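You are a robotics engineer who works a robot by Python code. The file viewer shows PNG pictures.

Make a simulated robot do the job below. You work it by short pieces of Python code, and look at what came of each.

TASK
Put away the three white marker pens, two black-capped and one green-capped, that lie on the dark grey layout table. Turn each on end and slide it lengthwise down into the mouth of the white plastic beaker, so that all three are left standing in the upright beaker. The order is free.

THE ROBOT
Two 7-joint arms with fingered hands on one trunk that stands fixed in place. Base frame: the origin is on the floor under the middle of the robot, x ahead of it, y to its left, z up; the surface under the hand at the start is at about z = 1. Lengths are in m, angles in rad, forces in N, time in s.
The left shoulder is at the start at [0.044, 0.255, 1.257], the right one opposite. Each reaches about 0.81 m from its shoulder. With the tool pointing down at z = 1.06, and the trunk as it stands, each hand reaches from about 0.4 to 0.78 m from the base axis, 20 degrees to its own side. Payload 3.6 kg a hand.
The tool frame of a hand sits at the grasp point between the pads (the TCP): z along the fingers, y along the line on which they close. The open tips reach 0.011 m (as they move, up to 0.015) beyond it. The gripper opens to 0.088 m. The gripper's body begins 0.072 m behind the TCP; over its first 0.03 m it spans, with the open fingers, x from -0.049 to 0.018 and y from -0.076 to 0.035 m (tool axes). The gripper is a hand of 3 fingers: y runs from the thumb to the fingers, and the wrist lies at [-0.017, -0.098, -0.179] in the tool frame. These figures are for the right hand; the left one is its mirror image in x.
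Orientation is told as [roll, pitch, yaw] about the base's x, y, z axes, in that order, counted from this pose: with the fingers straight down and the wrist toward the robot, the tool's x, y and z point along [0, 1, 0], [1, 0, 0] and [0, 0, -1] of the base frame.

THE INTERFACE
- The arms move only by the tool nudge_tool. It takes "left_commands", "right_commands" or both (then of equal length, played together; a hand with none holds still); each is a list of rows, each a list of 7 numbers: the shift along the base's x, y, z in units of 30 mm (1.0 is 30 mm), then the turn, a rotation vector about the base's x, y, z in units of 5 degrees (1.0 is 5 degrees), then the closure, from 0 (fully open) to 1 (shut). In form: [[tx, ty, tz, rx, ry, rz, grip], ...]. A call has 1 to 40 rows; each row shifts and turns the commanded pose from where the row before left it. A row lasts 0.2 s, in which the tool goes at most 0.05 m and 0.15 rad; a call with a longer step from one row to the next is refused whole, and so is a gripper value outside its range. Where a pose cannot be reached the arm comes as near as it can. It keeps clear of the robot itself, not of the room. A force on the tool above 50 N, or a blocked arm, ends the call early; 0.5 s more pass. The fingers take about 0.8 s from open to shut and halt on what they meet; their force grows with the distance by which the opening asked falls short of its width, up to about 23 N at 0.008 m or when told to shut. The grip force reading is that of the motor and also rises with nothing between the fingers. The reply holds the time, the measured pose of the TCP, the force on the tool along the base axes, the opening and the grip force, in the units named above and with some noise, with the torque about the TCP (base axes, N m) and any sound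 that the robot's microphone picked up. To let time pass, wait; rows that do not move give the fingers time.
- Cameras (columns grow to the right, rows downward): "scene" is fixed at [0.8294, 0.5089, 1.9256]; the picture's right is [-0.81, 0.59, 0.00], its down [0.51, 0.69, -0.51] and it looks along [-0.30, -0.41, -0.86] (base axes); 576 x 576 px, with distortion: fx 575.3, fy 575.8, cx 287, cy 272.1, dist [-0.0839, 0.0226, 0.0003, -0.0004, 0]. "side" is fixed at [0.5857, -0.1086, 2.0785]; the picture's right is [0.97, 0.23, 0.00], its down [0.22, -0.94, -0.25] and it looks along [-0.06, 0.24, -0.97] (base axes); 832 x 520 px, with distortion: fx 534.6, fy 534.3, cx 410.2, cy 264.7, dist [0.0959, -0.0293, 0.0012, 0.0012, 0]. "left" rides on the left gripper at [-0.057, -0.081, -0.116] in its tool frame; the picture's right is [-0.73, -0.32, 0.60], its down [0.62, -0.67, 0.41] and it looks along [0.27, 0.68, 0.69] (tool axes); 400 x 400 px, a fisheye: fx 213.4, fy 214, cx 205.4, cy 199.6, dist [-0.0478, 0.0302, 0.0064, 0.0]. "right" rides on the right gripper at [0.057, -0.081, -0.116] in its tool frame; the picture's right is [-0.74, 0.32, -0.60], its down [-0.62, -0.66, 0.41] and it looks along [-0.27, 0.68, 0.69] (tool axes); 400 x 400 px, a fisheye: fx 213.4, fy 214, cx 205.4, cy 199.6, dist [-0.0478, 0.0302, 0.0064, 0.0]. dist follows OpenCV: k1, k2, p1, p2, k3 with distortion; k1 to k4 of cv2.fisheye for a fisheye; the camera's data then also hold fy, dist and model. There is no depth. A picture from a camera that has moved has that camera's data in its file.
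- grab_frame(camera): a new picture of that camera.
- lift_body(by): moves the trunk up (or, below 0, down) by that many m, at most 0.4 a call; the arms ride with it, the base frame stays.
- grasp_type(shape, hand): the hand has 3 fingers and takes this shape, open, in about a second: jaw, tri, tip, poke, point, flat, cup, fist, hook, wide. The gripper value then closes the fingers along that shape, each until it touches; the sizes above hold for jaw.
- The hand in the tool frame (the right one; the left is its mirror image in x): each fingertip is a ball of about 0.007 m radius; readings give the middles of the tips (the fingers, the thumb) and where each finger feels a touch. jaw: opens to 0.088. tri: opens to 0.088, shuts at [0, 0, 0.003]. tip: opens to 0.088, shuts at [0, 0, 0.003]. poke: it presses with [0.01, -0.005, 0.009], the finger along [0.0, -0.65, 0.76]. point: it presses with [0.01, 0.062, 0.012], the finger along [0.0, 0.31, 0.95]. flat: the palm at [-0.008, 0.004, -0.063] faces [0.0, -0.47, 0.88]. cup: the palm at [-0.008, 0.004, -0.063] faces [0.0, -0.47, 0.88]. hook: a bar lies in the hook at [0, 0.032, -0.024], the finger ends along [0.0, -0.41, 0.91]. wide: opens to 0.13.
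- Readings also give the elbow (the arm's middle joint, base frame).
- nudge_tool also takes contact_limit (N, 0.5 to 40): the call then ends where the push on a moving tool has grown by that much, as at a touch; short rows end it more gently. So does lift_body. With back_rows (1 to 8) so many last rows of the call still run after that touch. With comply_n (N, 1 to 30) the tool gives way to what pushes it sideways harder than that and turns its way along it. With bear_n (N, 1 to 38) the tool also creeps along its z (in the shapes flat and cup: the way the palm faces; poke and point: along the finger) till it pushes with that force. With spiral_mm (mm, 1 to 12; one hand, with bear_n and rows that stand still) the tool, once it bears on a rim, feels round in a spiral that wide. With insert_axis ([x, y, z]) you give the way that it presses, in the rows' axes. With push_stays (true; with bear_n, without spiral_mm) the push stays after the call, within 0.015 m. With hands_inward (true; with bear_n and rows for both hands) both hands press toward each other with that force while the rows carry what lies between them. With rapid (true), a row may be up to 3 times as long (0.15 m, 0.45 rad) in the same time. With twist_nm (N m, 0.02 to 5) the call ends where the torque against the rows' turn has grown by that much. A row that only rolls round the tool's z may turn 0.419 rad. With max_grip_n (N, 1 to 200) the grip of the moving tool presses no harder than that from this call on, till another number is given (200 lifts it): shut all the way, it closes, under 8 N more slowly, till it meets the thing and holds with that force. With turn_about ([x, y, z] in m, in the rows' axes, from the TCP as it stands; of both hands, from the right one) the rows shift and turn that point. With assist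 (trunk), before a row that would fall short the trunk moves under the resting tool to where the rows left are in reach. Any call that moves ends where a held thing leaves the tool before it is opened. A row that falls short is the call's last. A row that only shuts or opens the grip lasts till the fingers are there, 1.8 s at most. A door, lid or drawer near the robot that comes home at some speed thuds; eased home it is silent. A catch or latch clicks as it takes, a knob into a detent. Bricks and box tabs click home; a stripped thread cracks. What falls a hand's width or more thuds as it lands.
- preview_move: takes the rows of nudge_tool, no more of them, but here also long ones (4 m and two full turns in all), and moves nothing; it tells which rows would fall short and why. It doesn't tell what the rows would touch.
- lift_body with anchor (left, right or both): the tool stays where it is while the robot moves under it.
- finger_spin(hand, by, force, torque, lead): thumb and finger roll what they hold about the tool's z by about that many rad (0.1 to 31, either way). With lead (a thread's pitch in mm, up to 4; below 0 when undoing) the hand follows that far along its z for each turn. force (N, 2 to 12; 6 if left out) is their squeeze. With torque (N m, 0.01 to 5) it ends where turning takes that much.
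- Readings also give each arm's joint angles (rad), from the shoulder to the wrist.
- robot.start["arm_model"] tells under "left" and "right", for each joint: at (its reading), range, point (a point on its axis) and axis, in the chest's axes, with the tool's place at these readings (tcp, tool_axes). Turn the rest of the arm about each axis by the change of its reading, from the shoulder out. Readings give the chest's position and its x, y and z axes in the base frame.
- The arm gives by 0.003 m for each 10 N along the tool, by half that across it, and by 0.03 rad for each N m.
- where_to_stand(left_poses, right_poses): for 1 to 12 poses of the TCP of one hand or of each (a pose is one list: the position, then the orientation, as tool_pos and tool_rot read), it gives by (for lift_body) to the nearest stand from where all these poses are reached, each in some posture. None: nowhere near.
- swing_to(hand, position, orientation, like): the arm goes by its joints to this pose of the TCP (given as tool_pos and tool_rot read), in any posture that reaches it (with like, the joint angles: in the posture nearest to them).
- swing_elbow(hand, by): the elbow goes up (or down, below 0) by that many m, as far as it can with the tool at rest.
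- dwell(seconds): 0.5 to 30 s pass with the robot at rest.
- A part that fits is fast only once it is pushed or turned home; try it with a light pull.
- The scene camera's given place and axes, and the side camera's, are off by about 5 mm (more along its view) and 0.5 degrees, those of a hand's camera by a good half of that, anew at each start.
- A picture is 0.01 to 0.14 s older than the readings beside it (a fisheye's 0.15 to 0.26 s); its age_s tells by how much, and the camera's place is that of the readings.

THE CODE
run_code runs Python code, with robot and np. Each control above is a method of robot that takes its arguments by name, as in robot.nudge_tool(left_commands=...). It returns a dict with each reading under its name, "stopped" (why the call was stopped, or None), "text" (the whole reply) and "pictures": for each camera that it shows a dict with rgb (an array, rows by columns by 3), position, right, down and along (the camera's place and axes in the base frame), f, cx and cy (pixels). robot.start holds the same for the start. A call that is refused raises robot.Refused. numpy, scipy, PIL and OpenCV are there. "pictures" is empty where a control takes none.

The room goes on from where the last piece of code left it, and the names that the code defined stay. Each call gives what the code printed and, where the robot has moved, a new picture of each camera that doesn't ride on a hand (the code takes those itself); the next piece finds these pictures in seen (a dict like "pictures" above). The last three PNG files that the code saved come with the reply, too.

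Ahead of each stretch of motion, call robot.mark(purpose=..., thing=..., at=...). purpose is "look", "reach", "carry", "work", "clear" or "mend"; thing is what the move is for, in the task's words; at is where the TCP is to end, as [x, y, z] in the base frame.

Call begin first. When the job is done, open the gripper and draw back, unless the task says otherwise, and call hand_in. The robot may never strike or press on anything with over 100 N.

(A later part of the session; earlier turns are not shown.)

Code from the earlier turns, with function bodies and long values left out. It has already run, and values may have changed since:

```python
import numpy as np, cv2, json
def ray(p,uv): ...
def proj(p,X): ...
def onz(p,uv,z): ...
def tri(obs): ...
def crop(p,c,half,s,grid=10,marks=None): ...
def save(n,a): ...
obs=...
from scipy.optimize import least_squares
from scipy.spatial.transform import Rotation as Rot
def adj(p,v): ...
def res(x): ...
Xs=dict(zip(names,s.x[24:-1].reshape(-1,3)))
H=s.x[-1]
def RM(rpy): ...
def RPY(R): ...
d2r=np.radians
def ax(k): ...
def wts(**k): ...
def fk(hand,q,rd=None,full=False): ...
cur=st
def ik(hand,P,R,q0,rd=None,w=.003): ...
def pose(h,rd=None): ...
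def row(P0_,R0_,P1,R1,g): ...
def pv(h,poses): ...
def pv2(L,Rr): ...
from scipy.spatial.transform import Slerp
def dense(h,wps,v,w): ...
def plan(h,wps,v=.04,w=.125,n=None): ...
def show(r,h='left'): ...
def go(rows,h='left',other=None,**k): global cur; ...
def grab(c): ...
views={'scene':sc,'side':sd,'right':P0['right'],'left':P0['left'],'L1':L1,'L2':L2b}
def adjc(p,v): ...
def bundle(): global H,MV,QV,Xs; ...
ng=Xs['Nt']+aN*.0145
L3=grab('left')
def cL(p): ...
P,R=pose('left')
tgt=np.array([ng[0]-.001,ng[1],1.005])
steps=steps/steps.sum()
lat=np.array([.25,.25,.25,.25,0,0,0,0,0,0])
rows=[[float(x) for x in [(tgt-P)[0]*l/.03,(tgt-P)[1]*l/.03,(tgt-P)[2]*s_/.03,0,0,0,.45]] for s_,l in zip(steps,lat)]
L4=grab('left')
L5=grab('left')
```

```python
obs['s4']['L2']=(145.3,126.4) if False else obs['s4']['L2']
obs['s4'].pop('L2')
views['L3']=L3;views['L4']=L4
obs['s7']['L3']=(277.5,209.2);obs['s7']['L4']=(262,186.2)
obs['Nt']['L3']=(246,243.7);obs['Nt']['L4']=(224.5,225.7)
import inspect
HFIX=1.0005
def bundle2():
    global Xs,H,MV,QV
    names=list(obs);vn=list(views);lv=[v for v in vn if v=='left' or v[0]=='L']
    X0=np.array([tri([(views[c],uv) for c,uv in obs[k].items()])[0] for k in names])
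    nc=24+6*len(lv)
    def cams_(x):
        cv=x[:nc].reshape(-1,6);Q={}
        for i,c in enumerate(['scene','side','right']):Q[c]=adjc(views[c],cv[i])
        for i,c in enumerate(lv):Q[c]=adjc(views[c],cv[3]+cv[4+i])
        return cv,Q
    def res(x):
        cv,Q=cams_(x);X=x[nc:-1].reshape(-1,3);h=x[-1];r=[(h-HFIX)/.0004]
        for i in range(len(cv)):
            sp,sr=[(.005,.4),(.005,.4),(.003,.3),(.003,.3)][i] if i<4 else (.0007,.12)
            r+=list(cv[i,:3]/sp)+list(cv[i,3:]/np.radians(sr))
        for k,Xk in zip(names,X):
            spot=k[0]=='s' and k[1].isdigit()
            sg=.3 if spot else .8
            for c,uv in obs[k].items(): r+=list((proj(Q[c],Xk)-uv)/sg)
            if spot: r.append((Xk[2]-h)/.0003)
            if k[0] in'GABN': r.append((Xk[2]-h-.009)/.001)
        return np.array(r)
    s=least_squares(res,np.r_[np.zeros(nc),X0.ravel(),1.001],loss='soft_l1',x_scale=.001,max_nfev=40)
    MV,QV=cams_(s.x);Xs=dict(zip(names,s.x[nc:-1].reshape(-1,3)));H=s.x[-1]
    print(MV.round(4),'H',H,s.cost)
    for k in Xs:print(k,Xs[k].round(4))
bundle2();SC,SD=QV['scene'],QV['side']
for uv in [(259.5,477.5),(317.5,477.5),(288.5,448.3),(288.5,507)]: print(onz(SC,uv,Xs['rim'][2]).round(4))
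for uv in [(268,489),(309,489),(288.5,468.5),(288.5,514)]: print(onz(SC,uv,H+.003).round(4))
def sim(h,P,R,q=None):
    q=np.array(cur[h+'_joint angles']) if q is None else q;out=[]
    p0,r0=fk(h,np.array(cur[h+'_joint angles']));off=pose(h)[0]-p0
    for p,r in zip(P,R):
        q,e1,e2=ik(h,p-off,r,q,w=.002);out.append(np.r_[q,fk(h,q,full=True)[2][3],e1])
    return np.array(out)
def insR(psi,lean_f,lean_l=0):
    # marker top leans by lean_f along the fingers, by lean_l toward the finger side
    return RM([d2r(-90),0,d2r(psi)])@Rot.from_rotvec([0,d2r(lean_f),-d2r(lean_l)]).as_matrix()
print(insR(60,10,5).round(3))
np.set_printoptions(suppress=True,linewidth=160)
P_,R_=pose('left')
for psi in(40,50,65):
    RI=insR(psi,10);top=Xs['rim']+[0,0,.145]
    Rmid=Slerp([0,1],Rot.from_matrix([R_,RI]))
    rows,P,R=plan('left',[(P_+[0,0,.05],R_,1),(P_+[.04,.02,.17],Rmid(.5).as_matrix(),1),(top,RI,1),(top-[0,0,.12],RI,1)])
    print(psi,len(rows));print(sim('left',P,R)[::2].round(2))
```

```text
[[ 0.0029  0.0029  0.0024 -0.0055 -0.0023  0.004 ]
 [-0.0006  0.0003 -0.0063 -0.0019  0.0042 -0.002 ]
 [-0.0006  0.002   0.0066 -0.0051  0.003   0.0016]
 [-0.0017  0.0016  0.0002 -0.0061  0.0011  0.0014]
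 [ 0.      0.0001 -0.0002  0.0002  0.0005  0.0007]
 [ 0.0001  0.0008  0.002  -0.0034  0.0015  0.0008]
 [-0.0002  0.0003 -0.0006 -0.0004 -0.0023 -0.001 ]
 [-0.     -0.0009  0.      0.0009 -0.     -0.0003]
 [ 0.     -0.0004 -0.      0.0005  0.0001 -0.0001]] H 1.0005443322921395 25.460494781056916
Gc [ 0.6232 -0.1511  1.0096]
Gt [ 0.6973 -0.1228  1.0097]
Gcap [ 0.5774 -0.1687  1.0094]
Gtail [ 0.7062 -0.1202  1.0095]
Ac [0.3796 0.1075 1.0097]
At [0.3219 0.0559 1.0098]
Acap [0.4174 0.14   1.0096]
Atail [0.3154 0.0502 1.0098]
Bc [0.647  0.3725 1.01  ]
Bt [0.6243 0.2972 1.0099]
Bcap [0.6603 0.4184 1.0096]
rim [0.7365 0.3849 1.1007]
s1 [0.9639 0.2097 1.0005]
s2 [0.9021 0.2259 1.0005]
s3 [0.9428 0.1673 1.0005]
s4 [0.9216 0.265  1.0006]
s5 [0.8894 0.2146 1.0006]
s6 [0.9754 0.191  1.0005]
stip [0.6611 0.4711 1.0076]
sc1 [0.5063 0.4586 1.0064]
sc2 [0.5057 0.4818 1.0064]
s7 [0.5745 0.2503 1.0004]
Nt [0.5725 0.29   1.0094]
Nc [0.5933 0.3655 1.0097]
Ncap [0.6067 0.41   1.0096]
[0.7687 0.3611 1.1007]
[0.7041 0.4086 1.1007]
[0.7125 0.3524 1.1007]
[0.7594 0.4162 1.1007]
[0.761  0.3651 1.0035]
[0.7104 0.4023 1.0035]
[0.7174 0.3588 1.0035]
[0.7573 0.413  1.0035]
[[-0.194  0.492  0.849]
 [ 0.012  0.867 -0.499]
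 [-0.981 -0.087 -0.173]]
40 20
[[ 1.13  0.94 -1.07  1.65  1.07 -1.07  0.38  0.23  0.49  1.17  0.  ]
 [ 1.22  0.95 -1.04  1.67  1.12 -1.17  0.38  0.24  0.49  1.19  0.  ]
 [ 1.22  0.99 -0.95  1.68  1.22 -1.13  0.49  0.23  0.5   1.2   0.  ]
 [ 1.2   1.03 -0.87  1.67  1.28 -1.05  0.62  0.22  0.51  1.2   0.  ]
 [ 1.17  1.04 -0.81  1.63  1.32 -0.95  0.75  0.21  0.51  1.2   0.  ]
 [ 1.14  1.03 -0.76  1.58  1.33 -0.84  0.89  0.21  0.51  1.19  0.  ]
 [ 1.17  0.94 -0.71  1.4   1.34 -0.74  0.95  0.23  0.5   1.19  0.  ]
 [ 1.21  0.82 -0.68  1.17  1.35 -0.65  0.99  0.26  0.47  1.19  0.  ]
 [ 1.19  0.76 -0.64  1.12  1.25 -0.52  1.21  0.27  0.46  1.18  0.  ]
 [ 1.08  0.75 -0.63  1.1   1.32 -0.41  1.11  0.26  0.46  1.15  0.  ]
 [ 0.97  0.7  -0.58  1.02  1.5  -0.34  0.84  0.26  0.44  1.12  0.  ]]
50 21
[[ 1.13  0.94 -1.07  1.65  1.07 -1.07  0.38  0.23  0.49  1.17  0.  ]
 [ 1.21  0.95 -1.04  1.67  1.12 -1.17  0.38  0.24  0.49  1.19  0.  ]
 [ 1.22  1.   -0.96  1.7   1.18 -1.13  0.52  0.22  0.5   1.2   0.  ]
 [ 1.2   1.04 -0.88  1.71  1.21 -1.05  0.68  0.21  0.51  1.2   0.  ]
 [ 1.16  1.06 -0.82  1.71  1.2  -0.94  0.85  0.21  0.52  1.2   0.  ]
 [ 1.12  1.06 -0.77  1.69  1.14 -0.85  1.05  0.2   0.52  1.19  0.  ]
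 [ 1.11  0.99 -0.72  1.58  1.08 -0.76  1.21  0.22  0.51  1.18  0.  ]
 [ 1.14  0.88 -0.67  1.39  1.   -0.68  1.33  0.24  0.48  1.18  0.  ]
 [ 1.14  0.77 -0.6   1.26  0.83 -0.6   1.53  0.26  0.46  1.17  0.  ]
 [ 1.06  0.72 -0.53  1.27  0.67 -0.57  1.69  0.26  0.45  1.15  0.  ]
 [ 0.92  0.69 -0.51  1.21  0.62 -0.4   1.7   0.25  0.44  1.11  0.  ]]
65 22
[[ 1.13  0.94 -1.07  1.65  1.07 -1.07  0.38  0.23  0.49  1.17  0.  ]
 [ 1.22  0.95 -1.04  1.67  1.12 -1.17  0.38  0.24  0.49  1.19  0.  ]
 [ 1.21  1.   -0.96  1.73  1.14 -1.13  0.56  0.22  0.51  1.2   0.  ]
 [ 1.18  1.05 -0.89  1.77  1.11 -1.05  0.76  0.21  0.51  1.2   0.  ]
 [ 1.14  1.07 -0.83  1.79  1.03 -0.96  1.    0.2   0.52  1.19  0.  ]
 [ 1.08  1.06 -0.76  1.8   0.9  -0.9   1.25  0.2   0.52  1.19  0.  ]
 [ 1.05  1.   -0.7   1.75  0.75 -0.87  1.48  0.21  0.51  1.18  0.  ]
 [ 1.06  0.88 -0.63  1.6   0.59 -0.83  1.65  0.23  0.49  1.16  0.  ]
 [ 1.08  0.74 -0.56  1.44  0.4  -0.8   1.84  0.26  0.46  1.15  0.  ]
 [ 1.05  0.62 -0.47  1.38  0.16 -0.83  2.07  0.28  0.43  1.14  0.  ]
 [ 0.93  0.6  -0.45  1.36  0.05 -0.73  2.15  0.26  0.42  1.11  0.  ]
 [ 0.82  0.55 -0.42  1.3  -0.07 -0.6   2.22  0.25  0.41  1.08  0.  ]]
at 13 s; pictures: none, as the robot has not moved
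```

```python
C=np.array([.7365,.3847,1.1005])
def fdir(psi):return np.array([np.sin(d2r(psi)),-np.cos(d2r(psi)),0])
def ldir(psi):return np.array([np.cos(d2r(psi)),np.sin(d2r(psi)),0])
tipT=np.array([.112,-.001,.0037])
RI=insR(50,9)
top=C+[0,0,.028]+fdir(50)*.003-RI@tipT
P_,R_=pose('left');Rm=Slerp([0,1],Rot.from_matrix([R_,RI]))
rows,P,R=plan('left',[(P_+[0,0,.04],R_,1),(P_+[.025,.01,.16],Rm(.42).as_matrix(),1),(top+[-.05,-.025,.012],Rm(.82).as_matrix(),1),(top,RI,1)],w=.12)
tp=P+R@tipT
print(len(rows),np.c_[tp,np.linalg.norm(tp[:,:2]-C[:2],axis=1)].round(3))
t_=robot.preview_move(left_commands=rows)['text'];print(t_)
d=np.linalg.norm(tp[:,:2]-C[:2],axis=1)
if 'every row' in t_ and (tp[d<.07,2]>1.12).all():
    robot.mark(purpose='carry',thing='black-capped marker pen',at=[float(x) for x in top-[0,0,.112]])
    go(rows)
    L6=grab('left');R6=grab('right');S6=grab('scene');D6=grab('side')
    Pt,Rt=pose('left');pts=[Pt+Rt@tipT,Pt+Rt@[-.023,-.001,.0037],C]
    save('a.png',crop(L6,(200,200),200,3,20,proj(cL(L6),pts)))
    save('b.png',np.hstack([crop(S6,(310,440),90,4,20,proj(SC,pts)),crop(D6,(510,160),90,4,20,proj(SD,pts))]))
    save('c.png',crop(R6,(70,70),70,6,20,proj(adjc(R6,MV[2]),pts)))
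```

```text
18 [[0.601 0.413 1.008 0.138]
 [0.601 0.413 1.025 0.138]
 [0.601 0.413 1.05  0.139]
 [0.595 0.414 1.066 0.144]
 [0.591 0.415 1.078 0.148]
 [0.589 0.414 1.087 0.15 ]
 [0.588 0.413 1.094 0.151]
 [0.589 0.411 1.101 0.15 ]
 [0.59  0.408 1.107 0.148]
 [0.595 0.404 1.114 0.143]
 [0.605 0.401 1.123 0.133]
 [0.62  0.398 1.133 0.118]
 [0.638 0.395 1.141 0.099]
 [0.657 0.392 1.147 0.08 ]
 [0.677 0.389 1.149 0.06 ]
 [0.695 0.386 1.145 0.041]
 [0.715 0.384 1.139 0.022]
 [0.731 0.383 1.132 0.006]
 [0.739 0.383 1.128 0.003]]
every row is in reach
left fingertips at the last pose, as now bent (base frame): [[0.764, 0.381, 1.249], [0.762, 0.383, 1.229], [0.745, 0.362, 1.24]]
stopped None t 16.9
  tool_pos [0.7515, 0.3769, 1.2387]
  tool_rot [-1.41, 0.005, 0.877]
  contact_force [0.3, -1.1, 1.6]
  moment [0.0, -0.01, 0.03]
  width 0.0099
  grip_force 15.8
  fingertips [[-0.0104, 0.0124, 0.0038], [0.0098, 0.0117, 0.0037], [-0.0006, -0.015, 0.002]]
  joint angles [1.119, 0.677, -0.552, 1.201, 0.661, -0.559, 1.7]
  elbow [0.2761, 0.4412, 1.1565]
  ['left_touch: [[-0.0097, 0.0065, 0.004], [0.0099, 0.0074, 0.0041], [-0.0012, -0.0097, 0.0035]]', "left joints allow a turn about the tool's z of: [1.222, -1.222]", 'chest position: [0.0298, 0.0012, 1.2594]']
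at 17 s; pictures: scene, side, a.png, b.png, c.png
```

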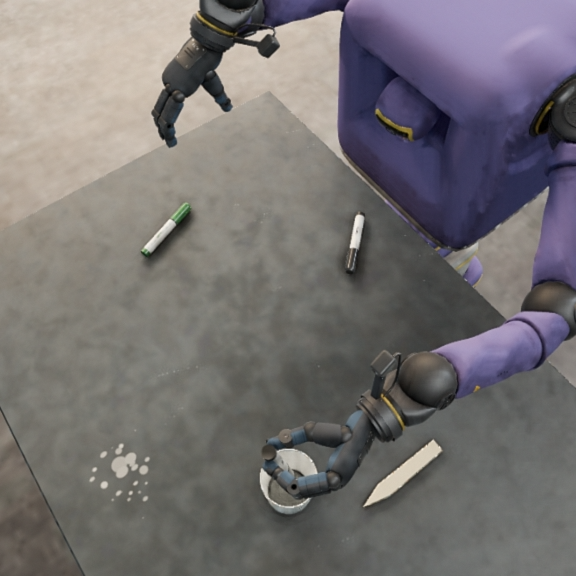

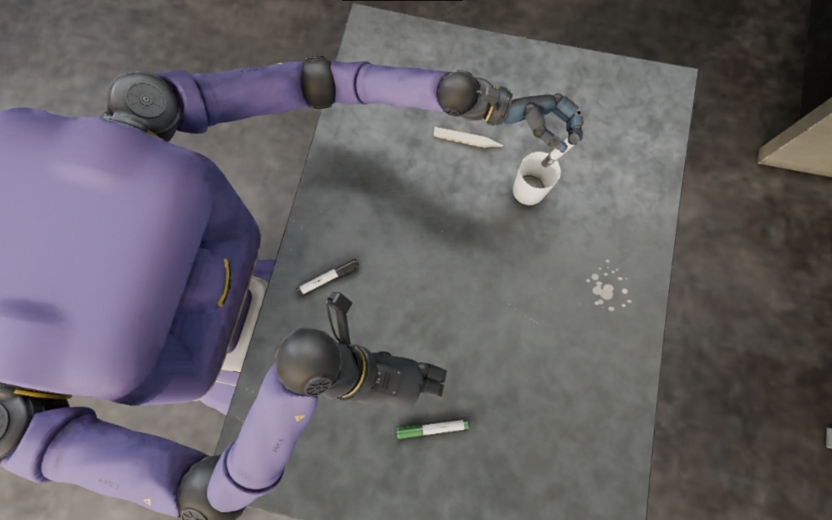

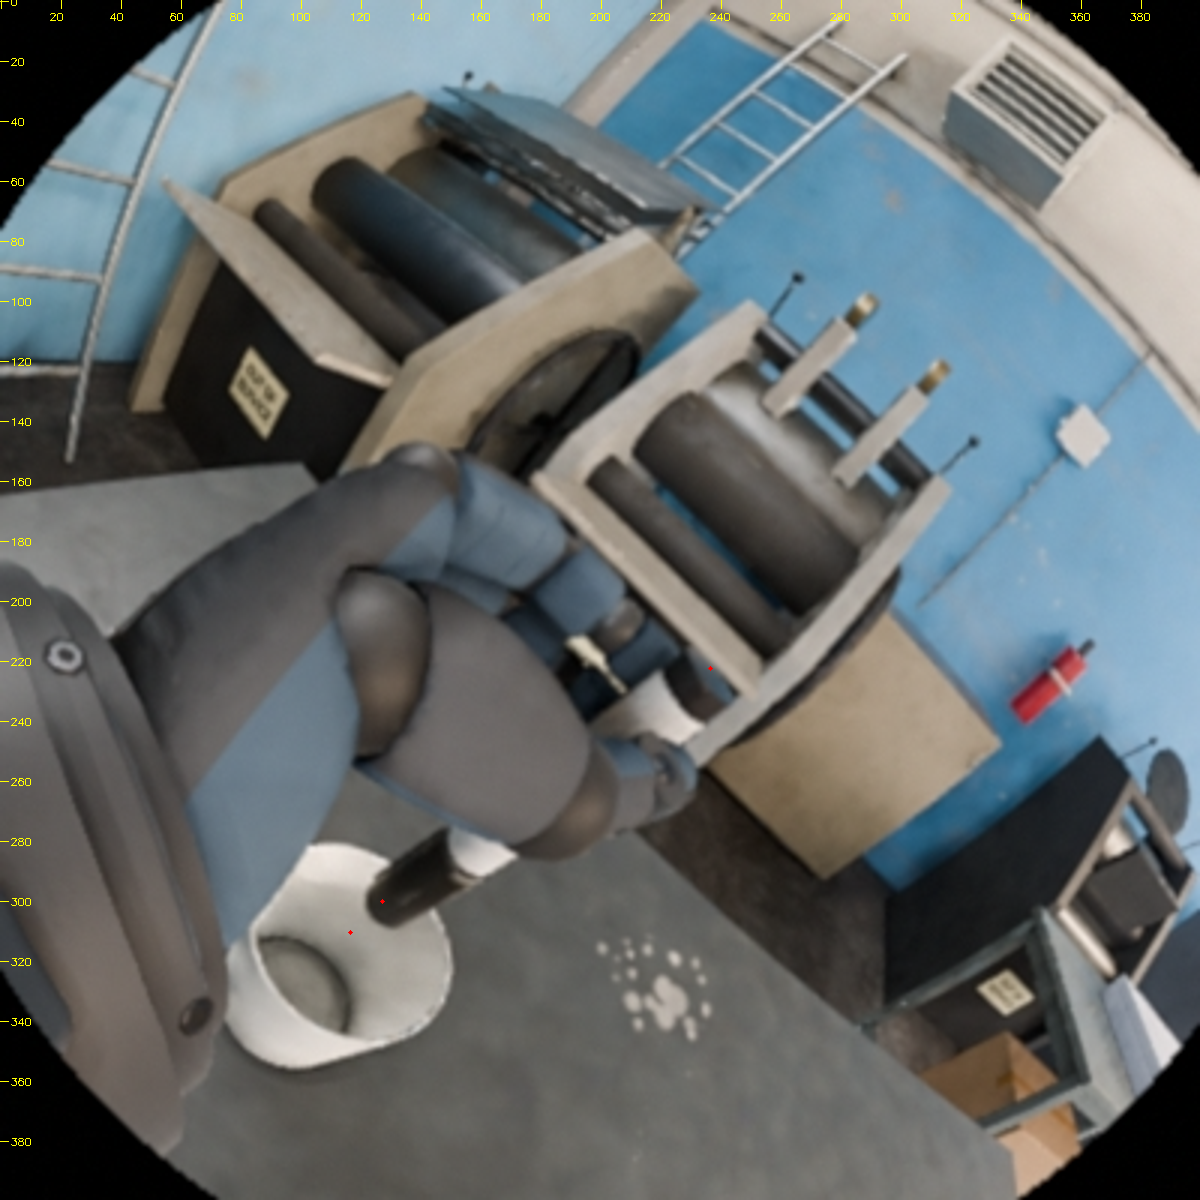

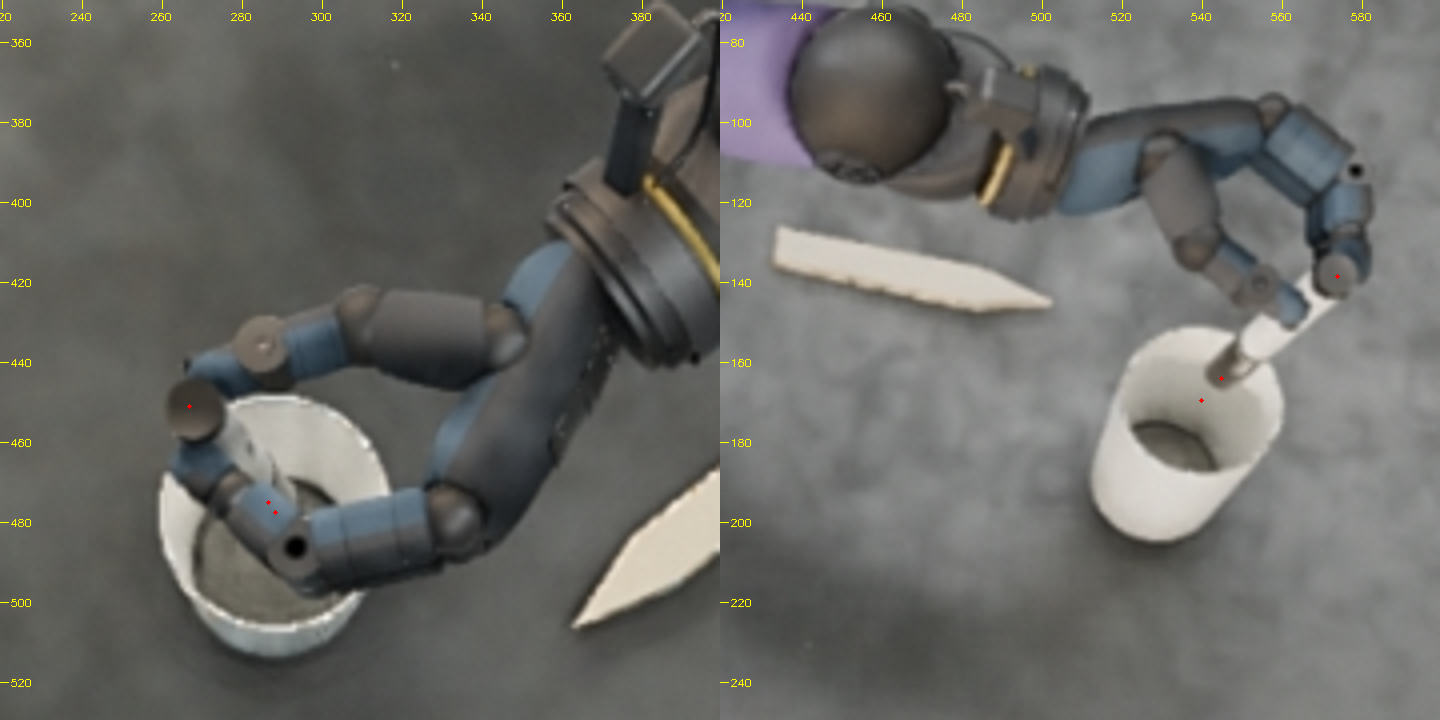

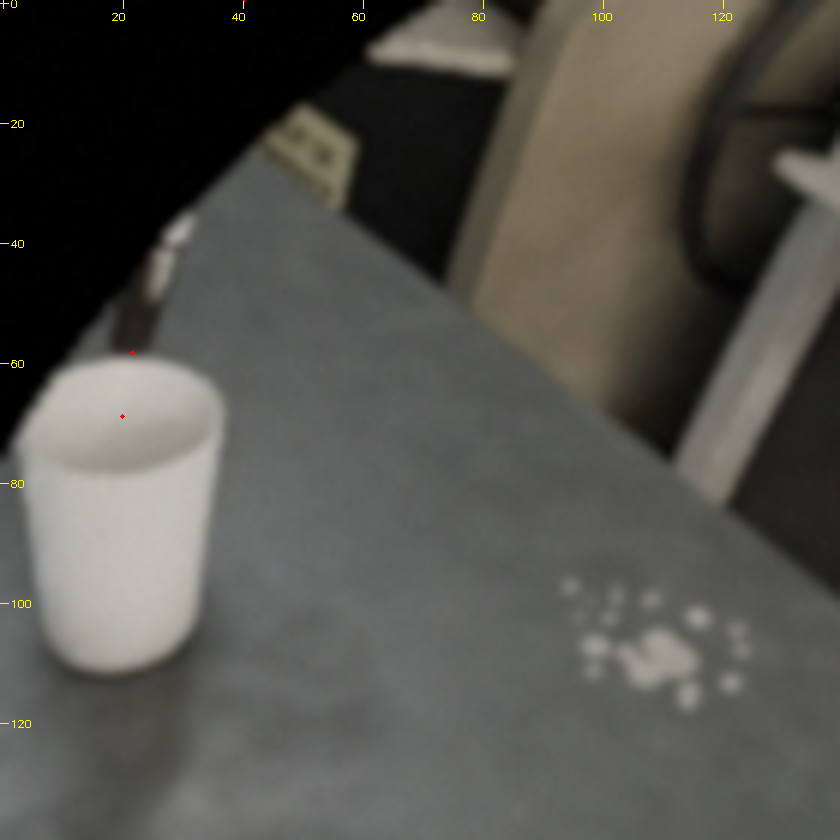

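```python
fin=np.array([C[0],C[1],1.015])+fdir(50)*.009-RI@tipT
print(fin)
rows,P,R=plan('left',[(fin+[0,0,.02],RI,1)],v=.022)
go(rows)
L7=grab('left');R7=grab('right');S7=grab('scene');D7=grab('side')
Pt,Rt=pose('left');pts=[Pt+Rt@tipT,Pt+Rt@[-.023,-.001,.0037],C,Pt+Rt@[.047,.004,-.066],Pt+Rt@[.047,.025,-.058]]
save('a.png',crop(L7,(150,280),110,4,20,proj(cL(L7),pts)))
save('b.png',np.hstack([crop(S7,(310,470),60,6,20,proj(SC,pts)),crop(D7,(530,160),60,6,20,proj(SD,pts))]))
save('c.png',crop(R7,(50,70),50,8,20,proj(adjc(R7,MV[2]),pts)))
```

```text
[0.75465932 0.37076793 1.1261999 ]
stopped None t 18.6
  tool_pos [0.7559, 0.3682, 1.1485]
  tool_rot [-1.413, -0.002, 0.872]
  contact_force [0.3, 1.0, -0.6]
  moment [-0.01, 0.0, 0.01]
  width 0.0102
  grip_force 16.5
  fingertips [[-0.0099, 0.0125, 0.0032], [0.0091, 0.0127, 0.003], [0.0003, -0.015, 0.002]]
  joint angles [0.963, 0.616, -0.522, 1.131, 0.593, -0.368, 1.684]
  elbow [0.2662, 0.4241, 1.1133]
  ['left_touch: [[-0.0106, 0.0071, 0.0036], [0.0099, 0.007, 0.003], [-0.0009, -0.0098, 0.0026]]', "left joints allow a turn about the tool's z of: [0.873, -1.396]", 'chest position: [0.0298, 0.0011, 1.2594]']
at 19 s; pictures: scene, side, a.png, b.png, c.png
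```

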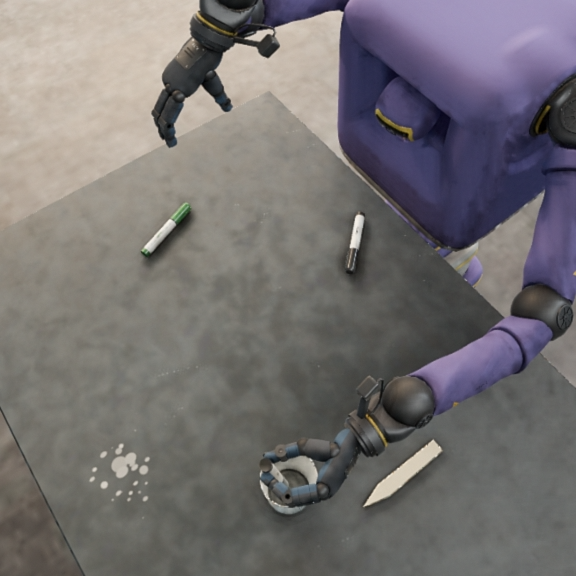

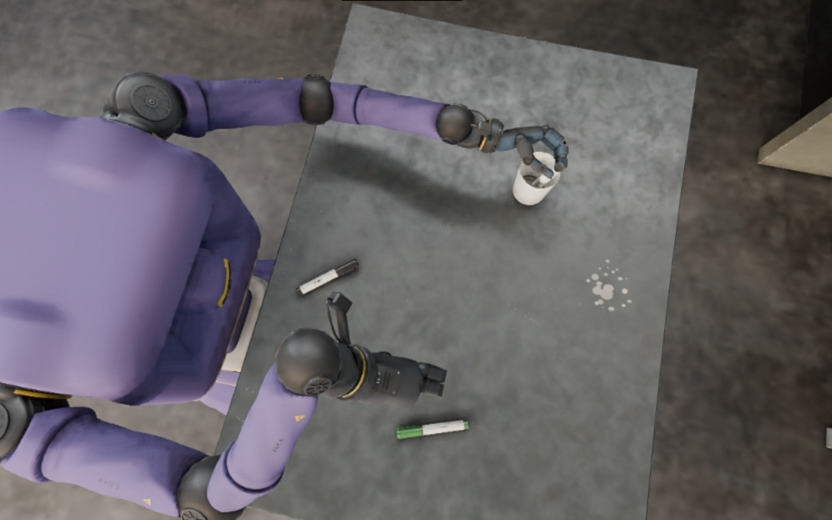

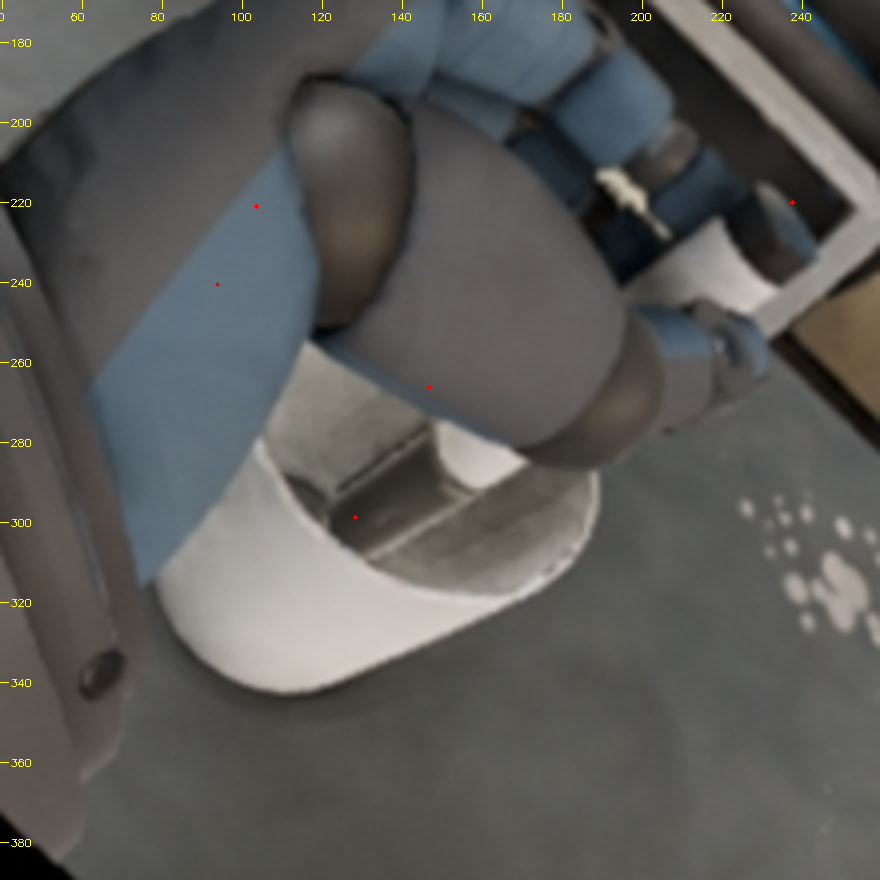

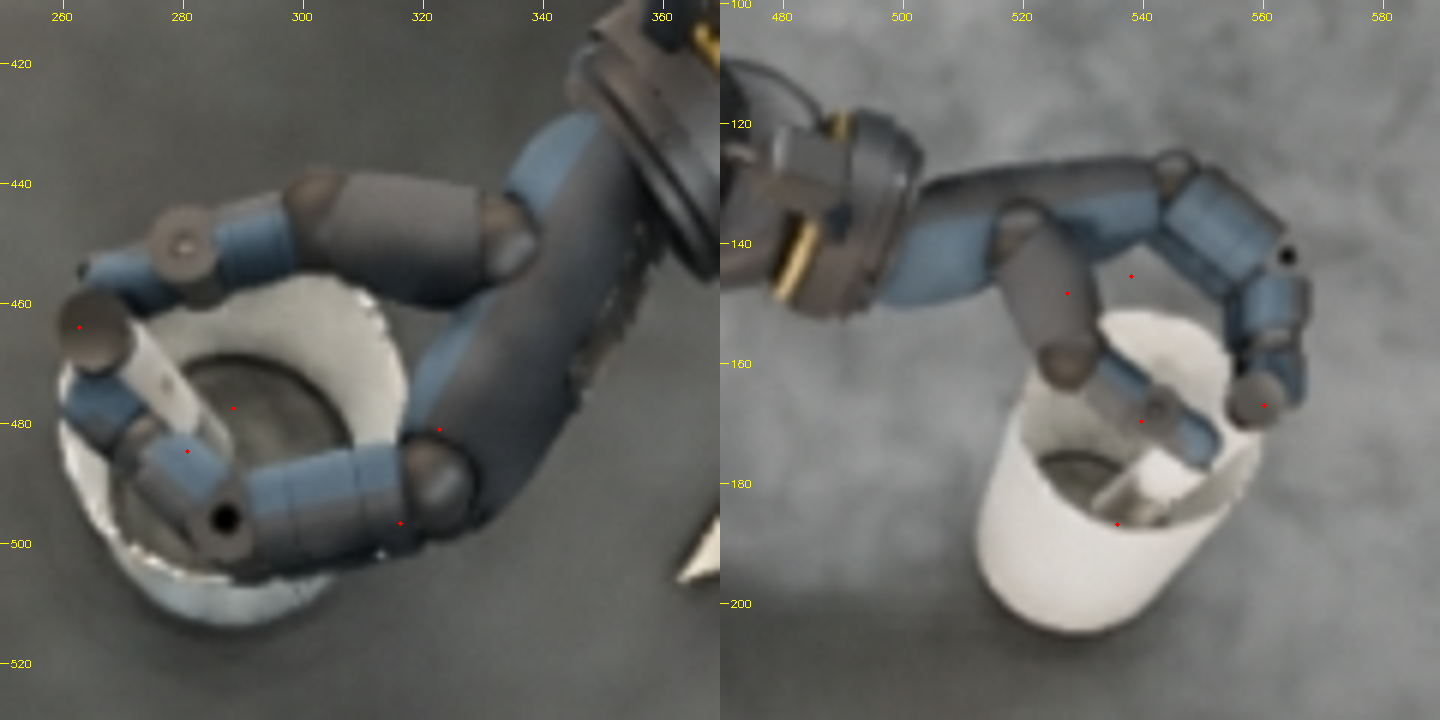

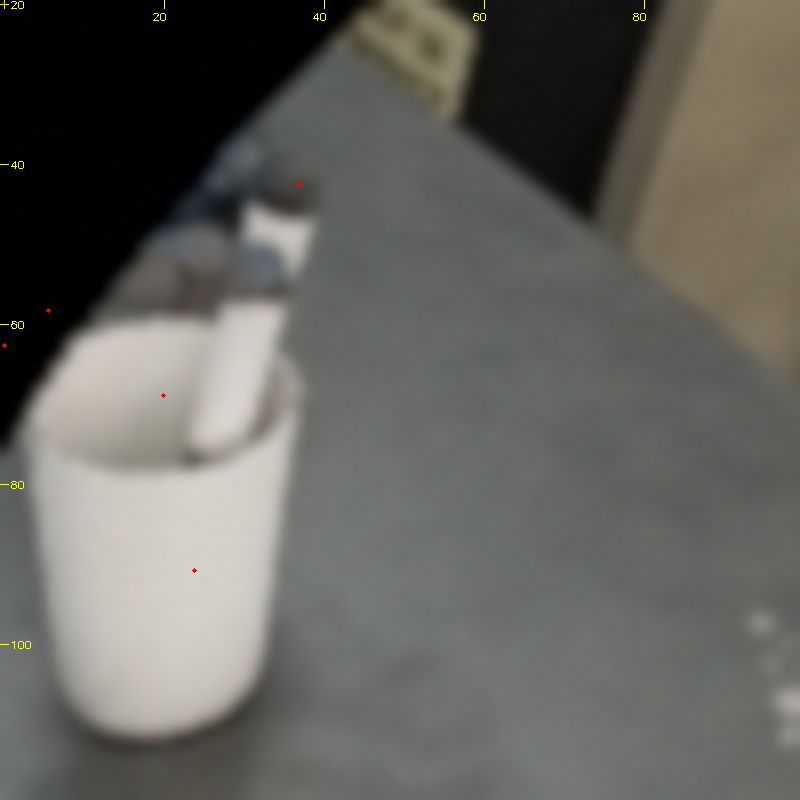

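```python
P,R=pose('left')
d=np.array([fin[0],fin[1],1.125])-P
rows=[[float(x) for x in [*(d*s_/.03),0,0,0,1.]] for s_ in(.25,.25,.25,.15,.1)]
go(rows,contact_limit=3)
if cur['stopped'] is None:
    robot.mark(purpose='clear',thing='black-capped marker pen',at=[float(x) for x in pose('left')[0]])
    go([[0,0,0,0,0,0,.58]])
L8=grab('left');R8=grab('right');S8=grab('scene');D8=grab('side')
save('a.png',crop(L8,(170,260),110,4,20))
save('b.png',np.hstack([crop(S8,(300,475),60,6,20),crop(D8,(530,165),60,6,20)]))
save('c.png',crop(R8,(50,70),50,8,20))
```

```text
stopped None t 20.1
  tool_pos [0.7543, 0.3702, 1.1236]
  tool_rot [-1.413, -0.002, 0.872]
  contact_force [-0.1, -0.4, -0.3]
  moment [0.0, 0.01, 0.01]
  width 0.0102
  grip_force 16.2
  fingertips [[-0.0099, 0.0125, 0.0032], [0.0091, 0.0127, 0.003], [0.0003, -0.015, 0.002]]
  joint angles [0.929, 0.607, -0.524, 1.096, 0.6, -0.307, 1.665]
  elbow [0.2622, 0.4202, 1.1059]
  ['left_touch: [[-0.0104, 0.0067, 0.003], [0.0099, 0.0069, 0.0032], [0.0002, -0.0104, 0.0027]]', "left joints allow a turn about the tool's z of: [0.873, -1.396]", 'chest position: [0.0298, 0.0012, 1.2594]']
stopped None t 21.4
  tool_pos [0.7543, 0.3701, 1.1237]
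  tool_rot [-1.413, 0.0, 0.872]
  contact_force [0.6, -0.1, -0.4]
  moment [0.02, 0.0, 0.03]
  width 0.0371
  grip_force 0.0
  fingertips [[-0.0098, 0.0258, 0.0033], [0.0096, 0.026, 0.0032], [-0.0001, -0.027, 0.0026]]
  joint angles [0.93, 0.607, -0.524, 1.096, 0.6, -0.307, 1.665]
  elbow [0.2622, 0.4202, 1.1059]
  ["left joints allow a turn about the tool's z of: [0.873, -1.396]", 'chest position: [0.0298, 0.0011, 1.2594]']
at 21 s; pictures: scene, side, a.png, b.png, c.png
```

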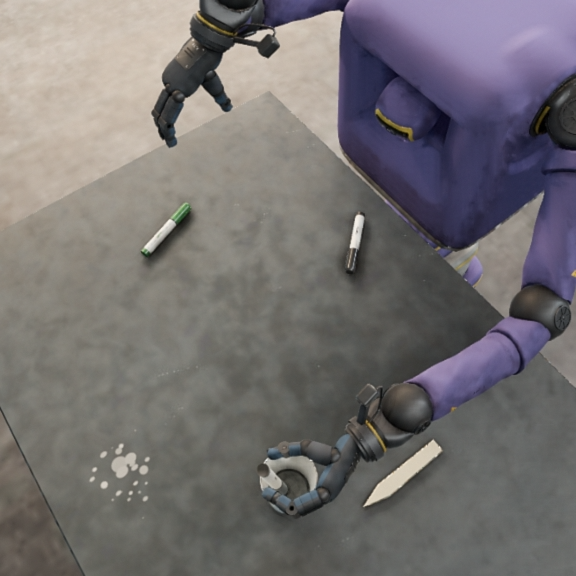

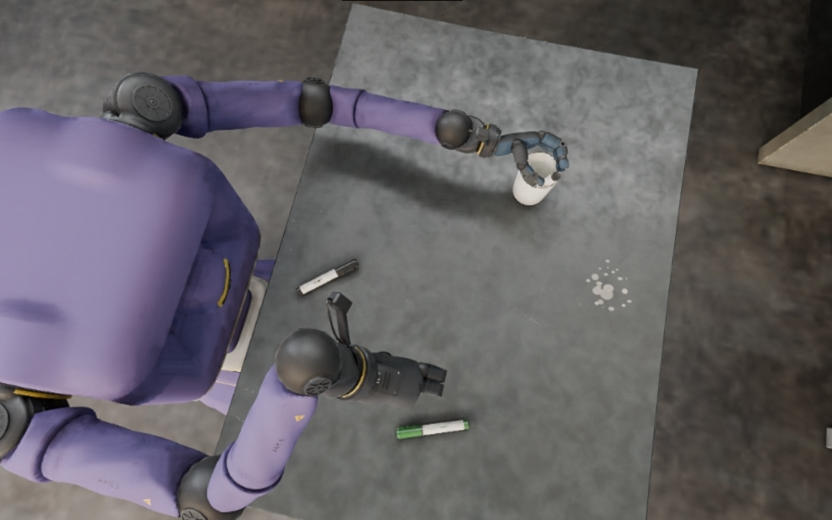

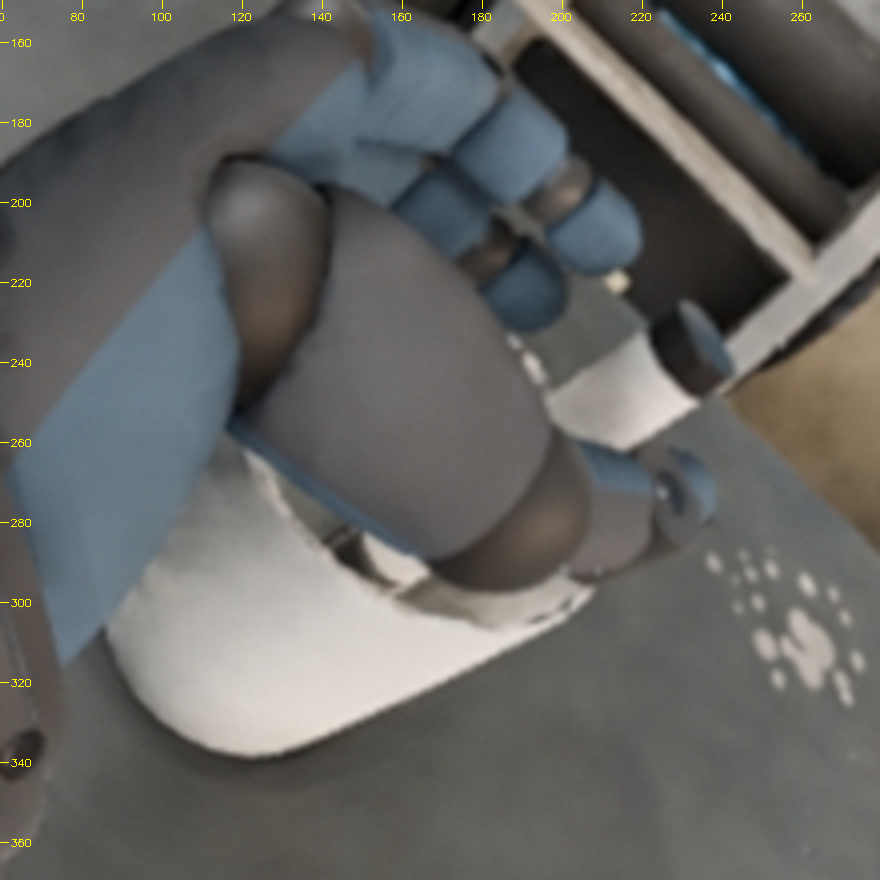

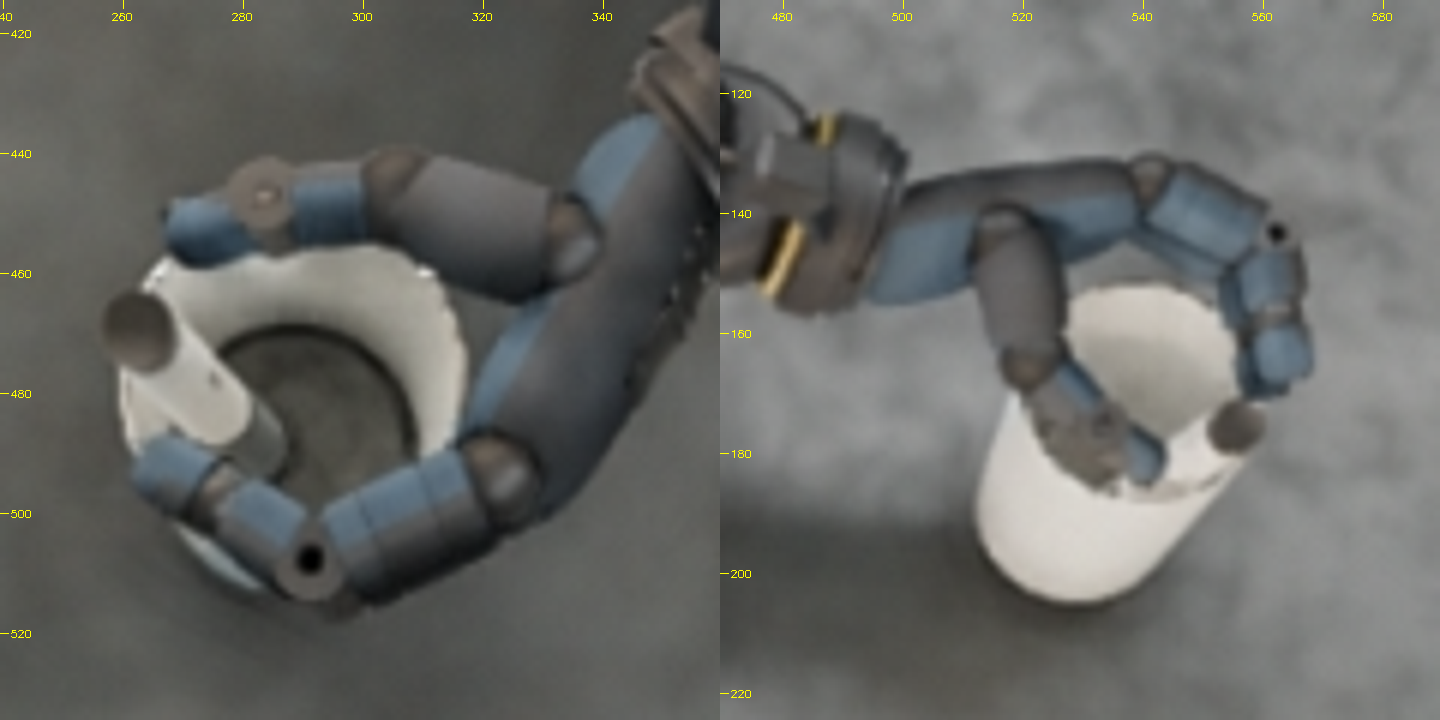

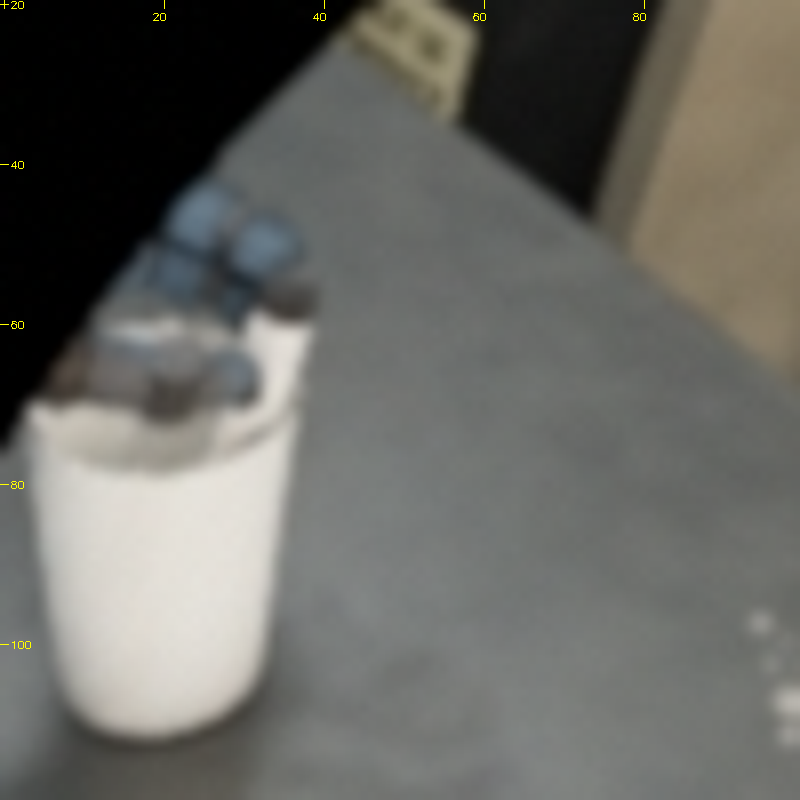

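```python
print('m1 top',tri([(SC,(263,470)),(SD,(555.7,175.5)),(cL(L8),(236,233.5))]))
print(tri([(SC,(378,112)),(SD,(220,304))]),tri([(SC,(412,138)),(SD,(226,260))]))
aA=Xs['Acap']-Xs['Atail'];aA[2]=0;aA/=np.linalg.norm(aA)
ag=Xs['At']+aA*.0145;RA=RM([0,0,np.arctan2(aA[1],aA[0])-np.pi/2]);ag[2]=1.014
cam=ag+RA@[-.057,-.081,-.116];wr=ag+RA@[.017,-.098,-.179]
print(ag,RPY(RA),cam,wr)
pts=[ag,cam,wr]
save('a.png',np.hstack([crop(S8,(400,170),130,3,20,proj(SC,pts)),crop(D8,(250,270),130,3,20,proj(SD,pts))]))
P_,R_=pose('left');Rm=Slerp([0,1],Rot.from_matrix([R_,RA]))
wps=[(P_+[-.005,.004,.06],R_,.55),(np.array([.66,.35,1.235]),Rm(.2).as_matrix(),.5),(np.array([.42,.15,1.16]),Rm(.85).as_matrix(),.45),(ag+[0.004,0,.05],RA,.45)]
rowsA,P,R=plan('left',wps,w=.13)
print(len(rowsA),robot.preview_move(left_commands=rowsA+[[-.13,0,-.05/.03,0,0,0,.45]])['text'])
print(np.c_[P,sim('left',P,R)][::2].round(2))
```

```text
m1 top (array([0.76189116, 0.3610826 , 1.13719687]), [[-0.6, -1.0], [-0.1, 0.1], [-1.7, -1.4]])
(array([ 0.23445327, -0.02311281,  1.17250945]), [[-0.6, 0.2], [-0.6, -0.4]]) (array([0.21684133, 0.05457893, 1.16088294]), [[0.3, -0.1], [0.2, 0.3]])
[0.33277255 0.06548481 1.014     ] [ 0.          0.         -0.84946118] [0.23647842 0.0886676  1.13      ] [0.28082026 0.15030202 1.193     ]
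22 every row is in reach
left fingertips at the last pose, as now bent (base frame): [[0.342, 0.041, 1.011], [0.357, 0.054, 1.011], [0.315, 0.087, 1.012]]
[[ 0.75  0.37  1.12  0.93  0.61 -0.52  1.1   0.6  -0.32  1.67  0.26  0.42  1.11  0.  ]
 [ 0.75  0.37  1.17  0.98  0.64 -0.51  1.17  0.62 -0.43  1.68  0.27  0.43  1.12  0.  ]
 [ 0.72  0.37  1.22  1.05  0.81 -0.61  1.33  0.88 -0.5   1.49  0.25  0.47  1.15  0.  ]
 [ 0.66  0.35  1.23  1.04  1.   -0.65  1.57  1.1  -0.57  1.28  0.21  0.51  1.18  0.  ]
 [ 0.61  0.32  1.23  1.03  1.11 -0.68  1.71  1.29 -0.62  1.04  0.19  0.53  1.19  0.  ]
 [ 0.57  0.29  1.22  1.05  1.16 -0.69  1.85  1.39 -0.71  0.86  0.18  0.53  1.2   0.  ]
 [ 0.53  0.25  1.21  1.08  1.18 -0.72  1.98  1.41 -0.82  0.75  0.17  0.54  1.21  0.  ]
 [ 0.48  0.21  1.19  1.14  1.14 -0.77  2.11  1.39 -0.96  0.68  0.19  0.53  1.21  0.  ]
 [ 0.44  0.17  1.17  1.21  1.05 -0.84  2.22  1.34 -1.12  0.66  0.21  0.51  1.21  0.  ]
 [ 0.4   0.13  1.15  1.26  0.93 -0.94  2.33  1.26 -1.27  0.69  0.24  0.49  1.2   0.  ]
 [ 0.36  0.09  1.1   1.24  0.78 -1.09  2.43  1.08 -1.37  0.77  0.27  0.46  1.18  0.  ]
 [ 0.34  0.07  1.06  1.21  0.67 -1.2   2.45  0.96 -1.44  0.81  0.29  0.43  1.16  0.  ]]
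at 21 s; pictures: scene, side, a.png
```

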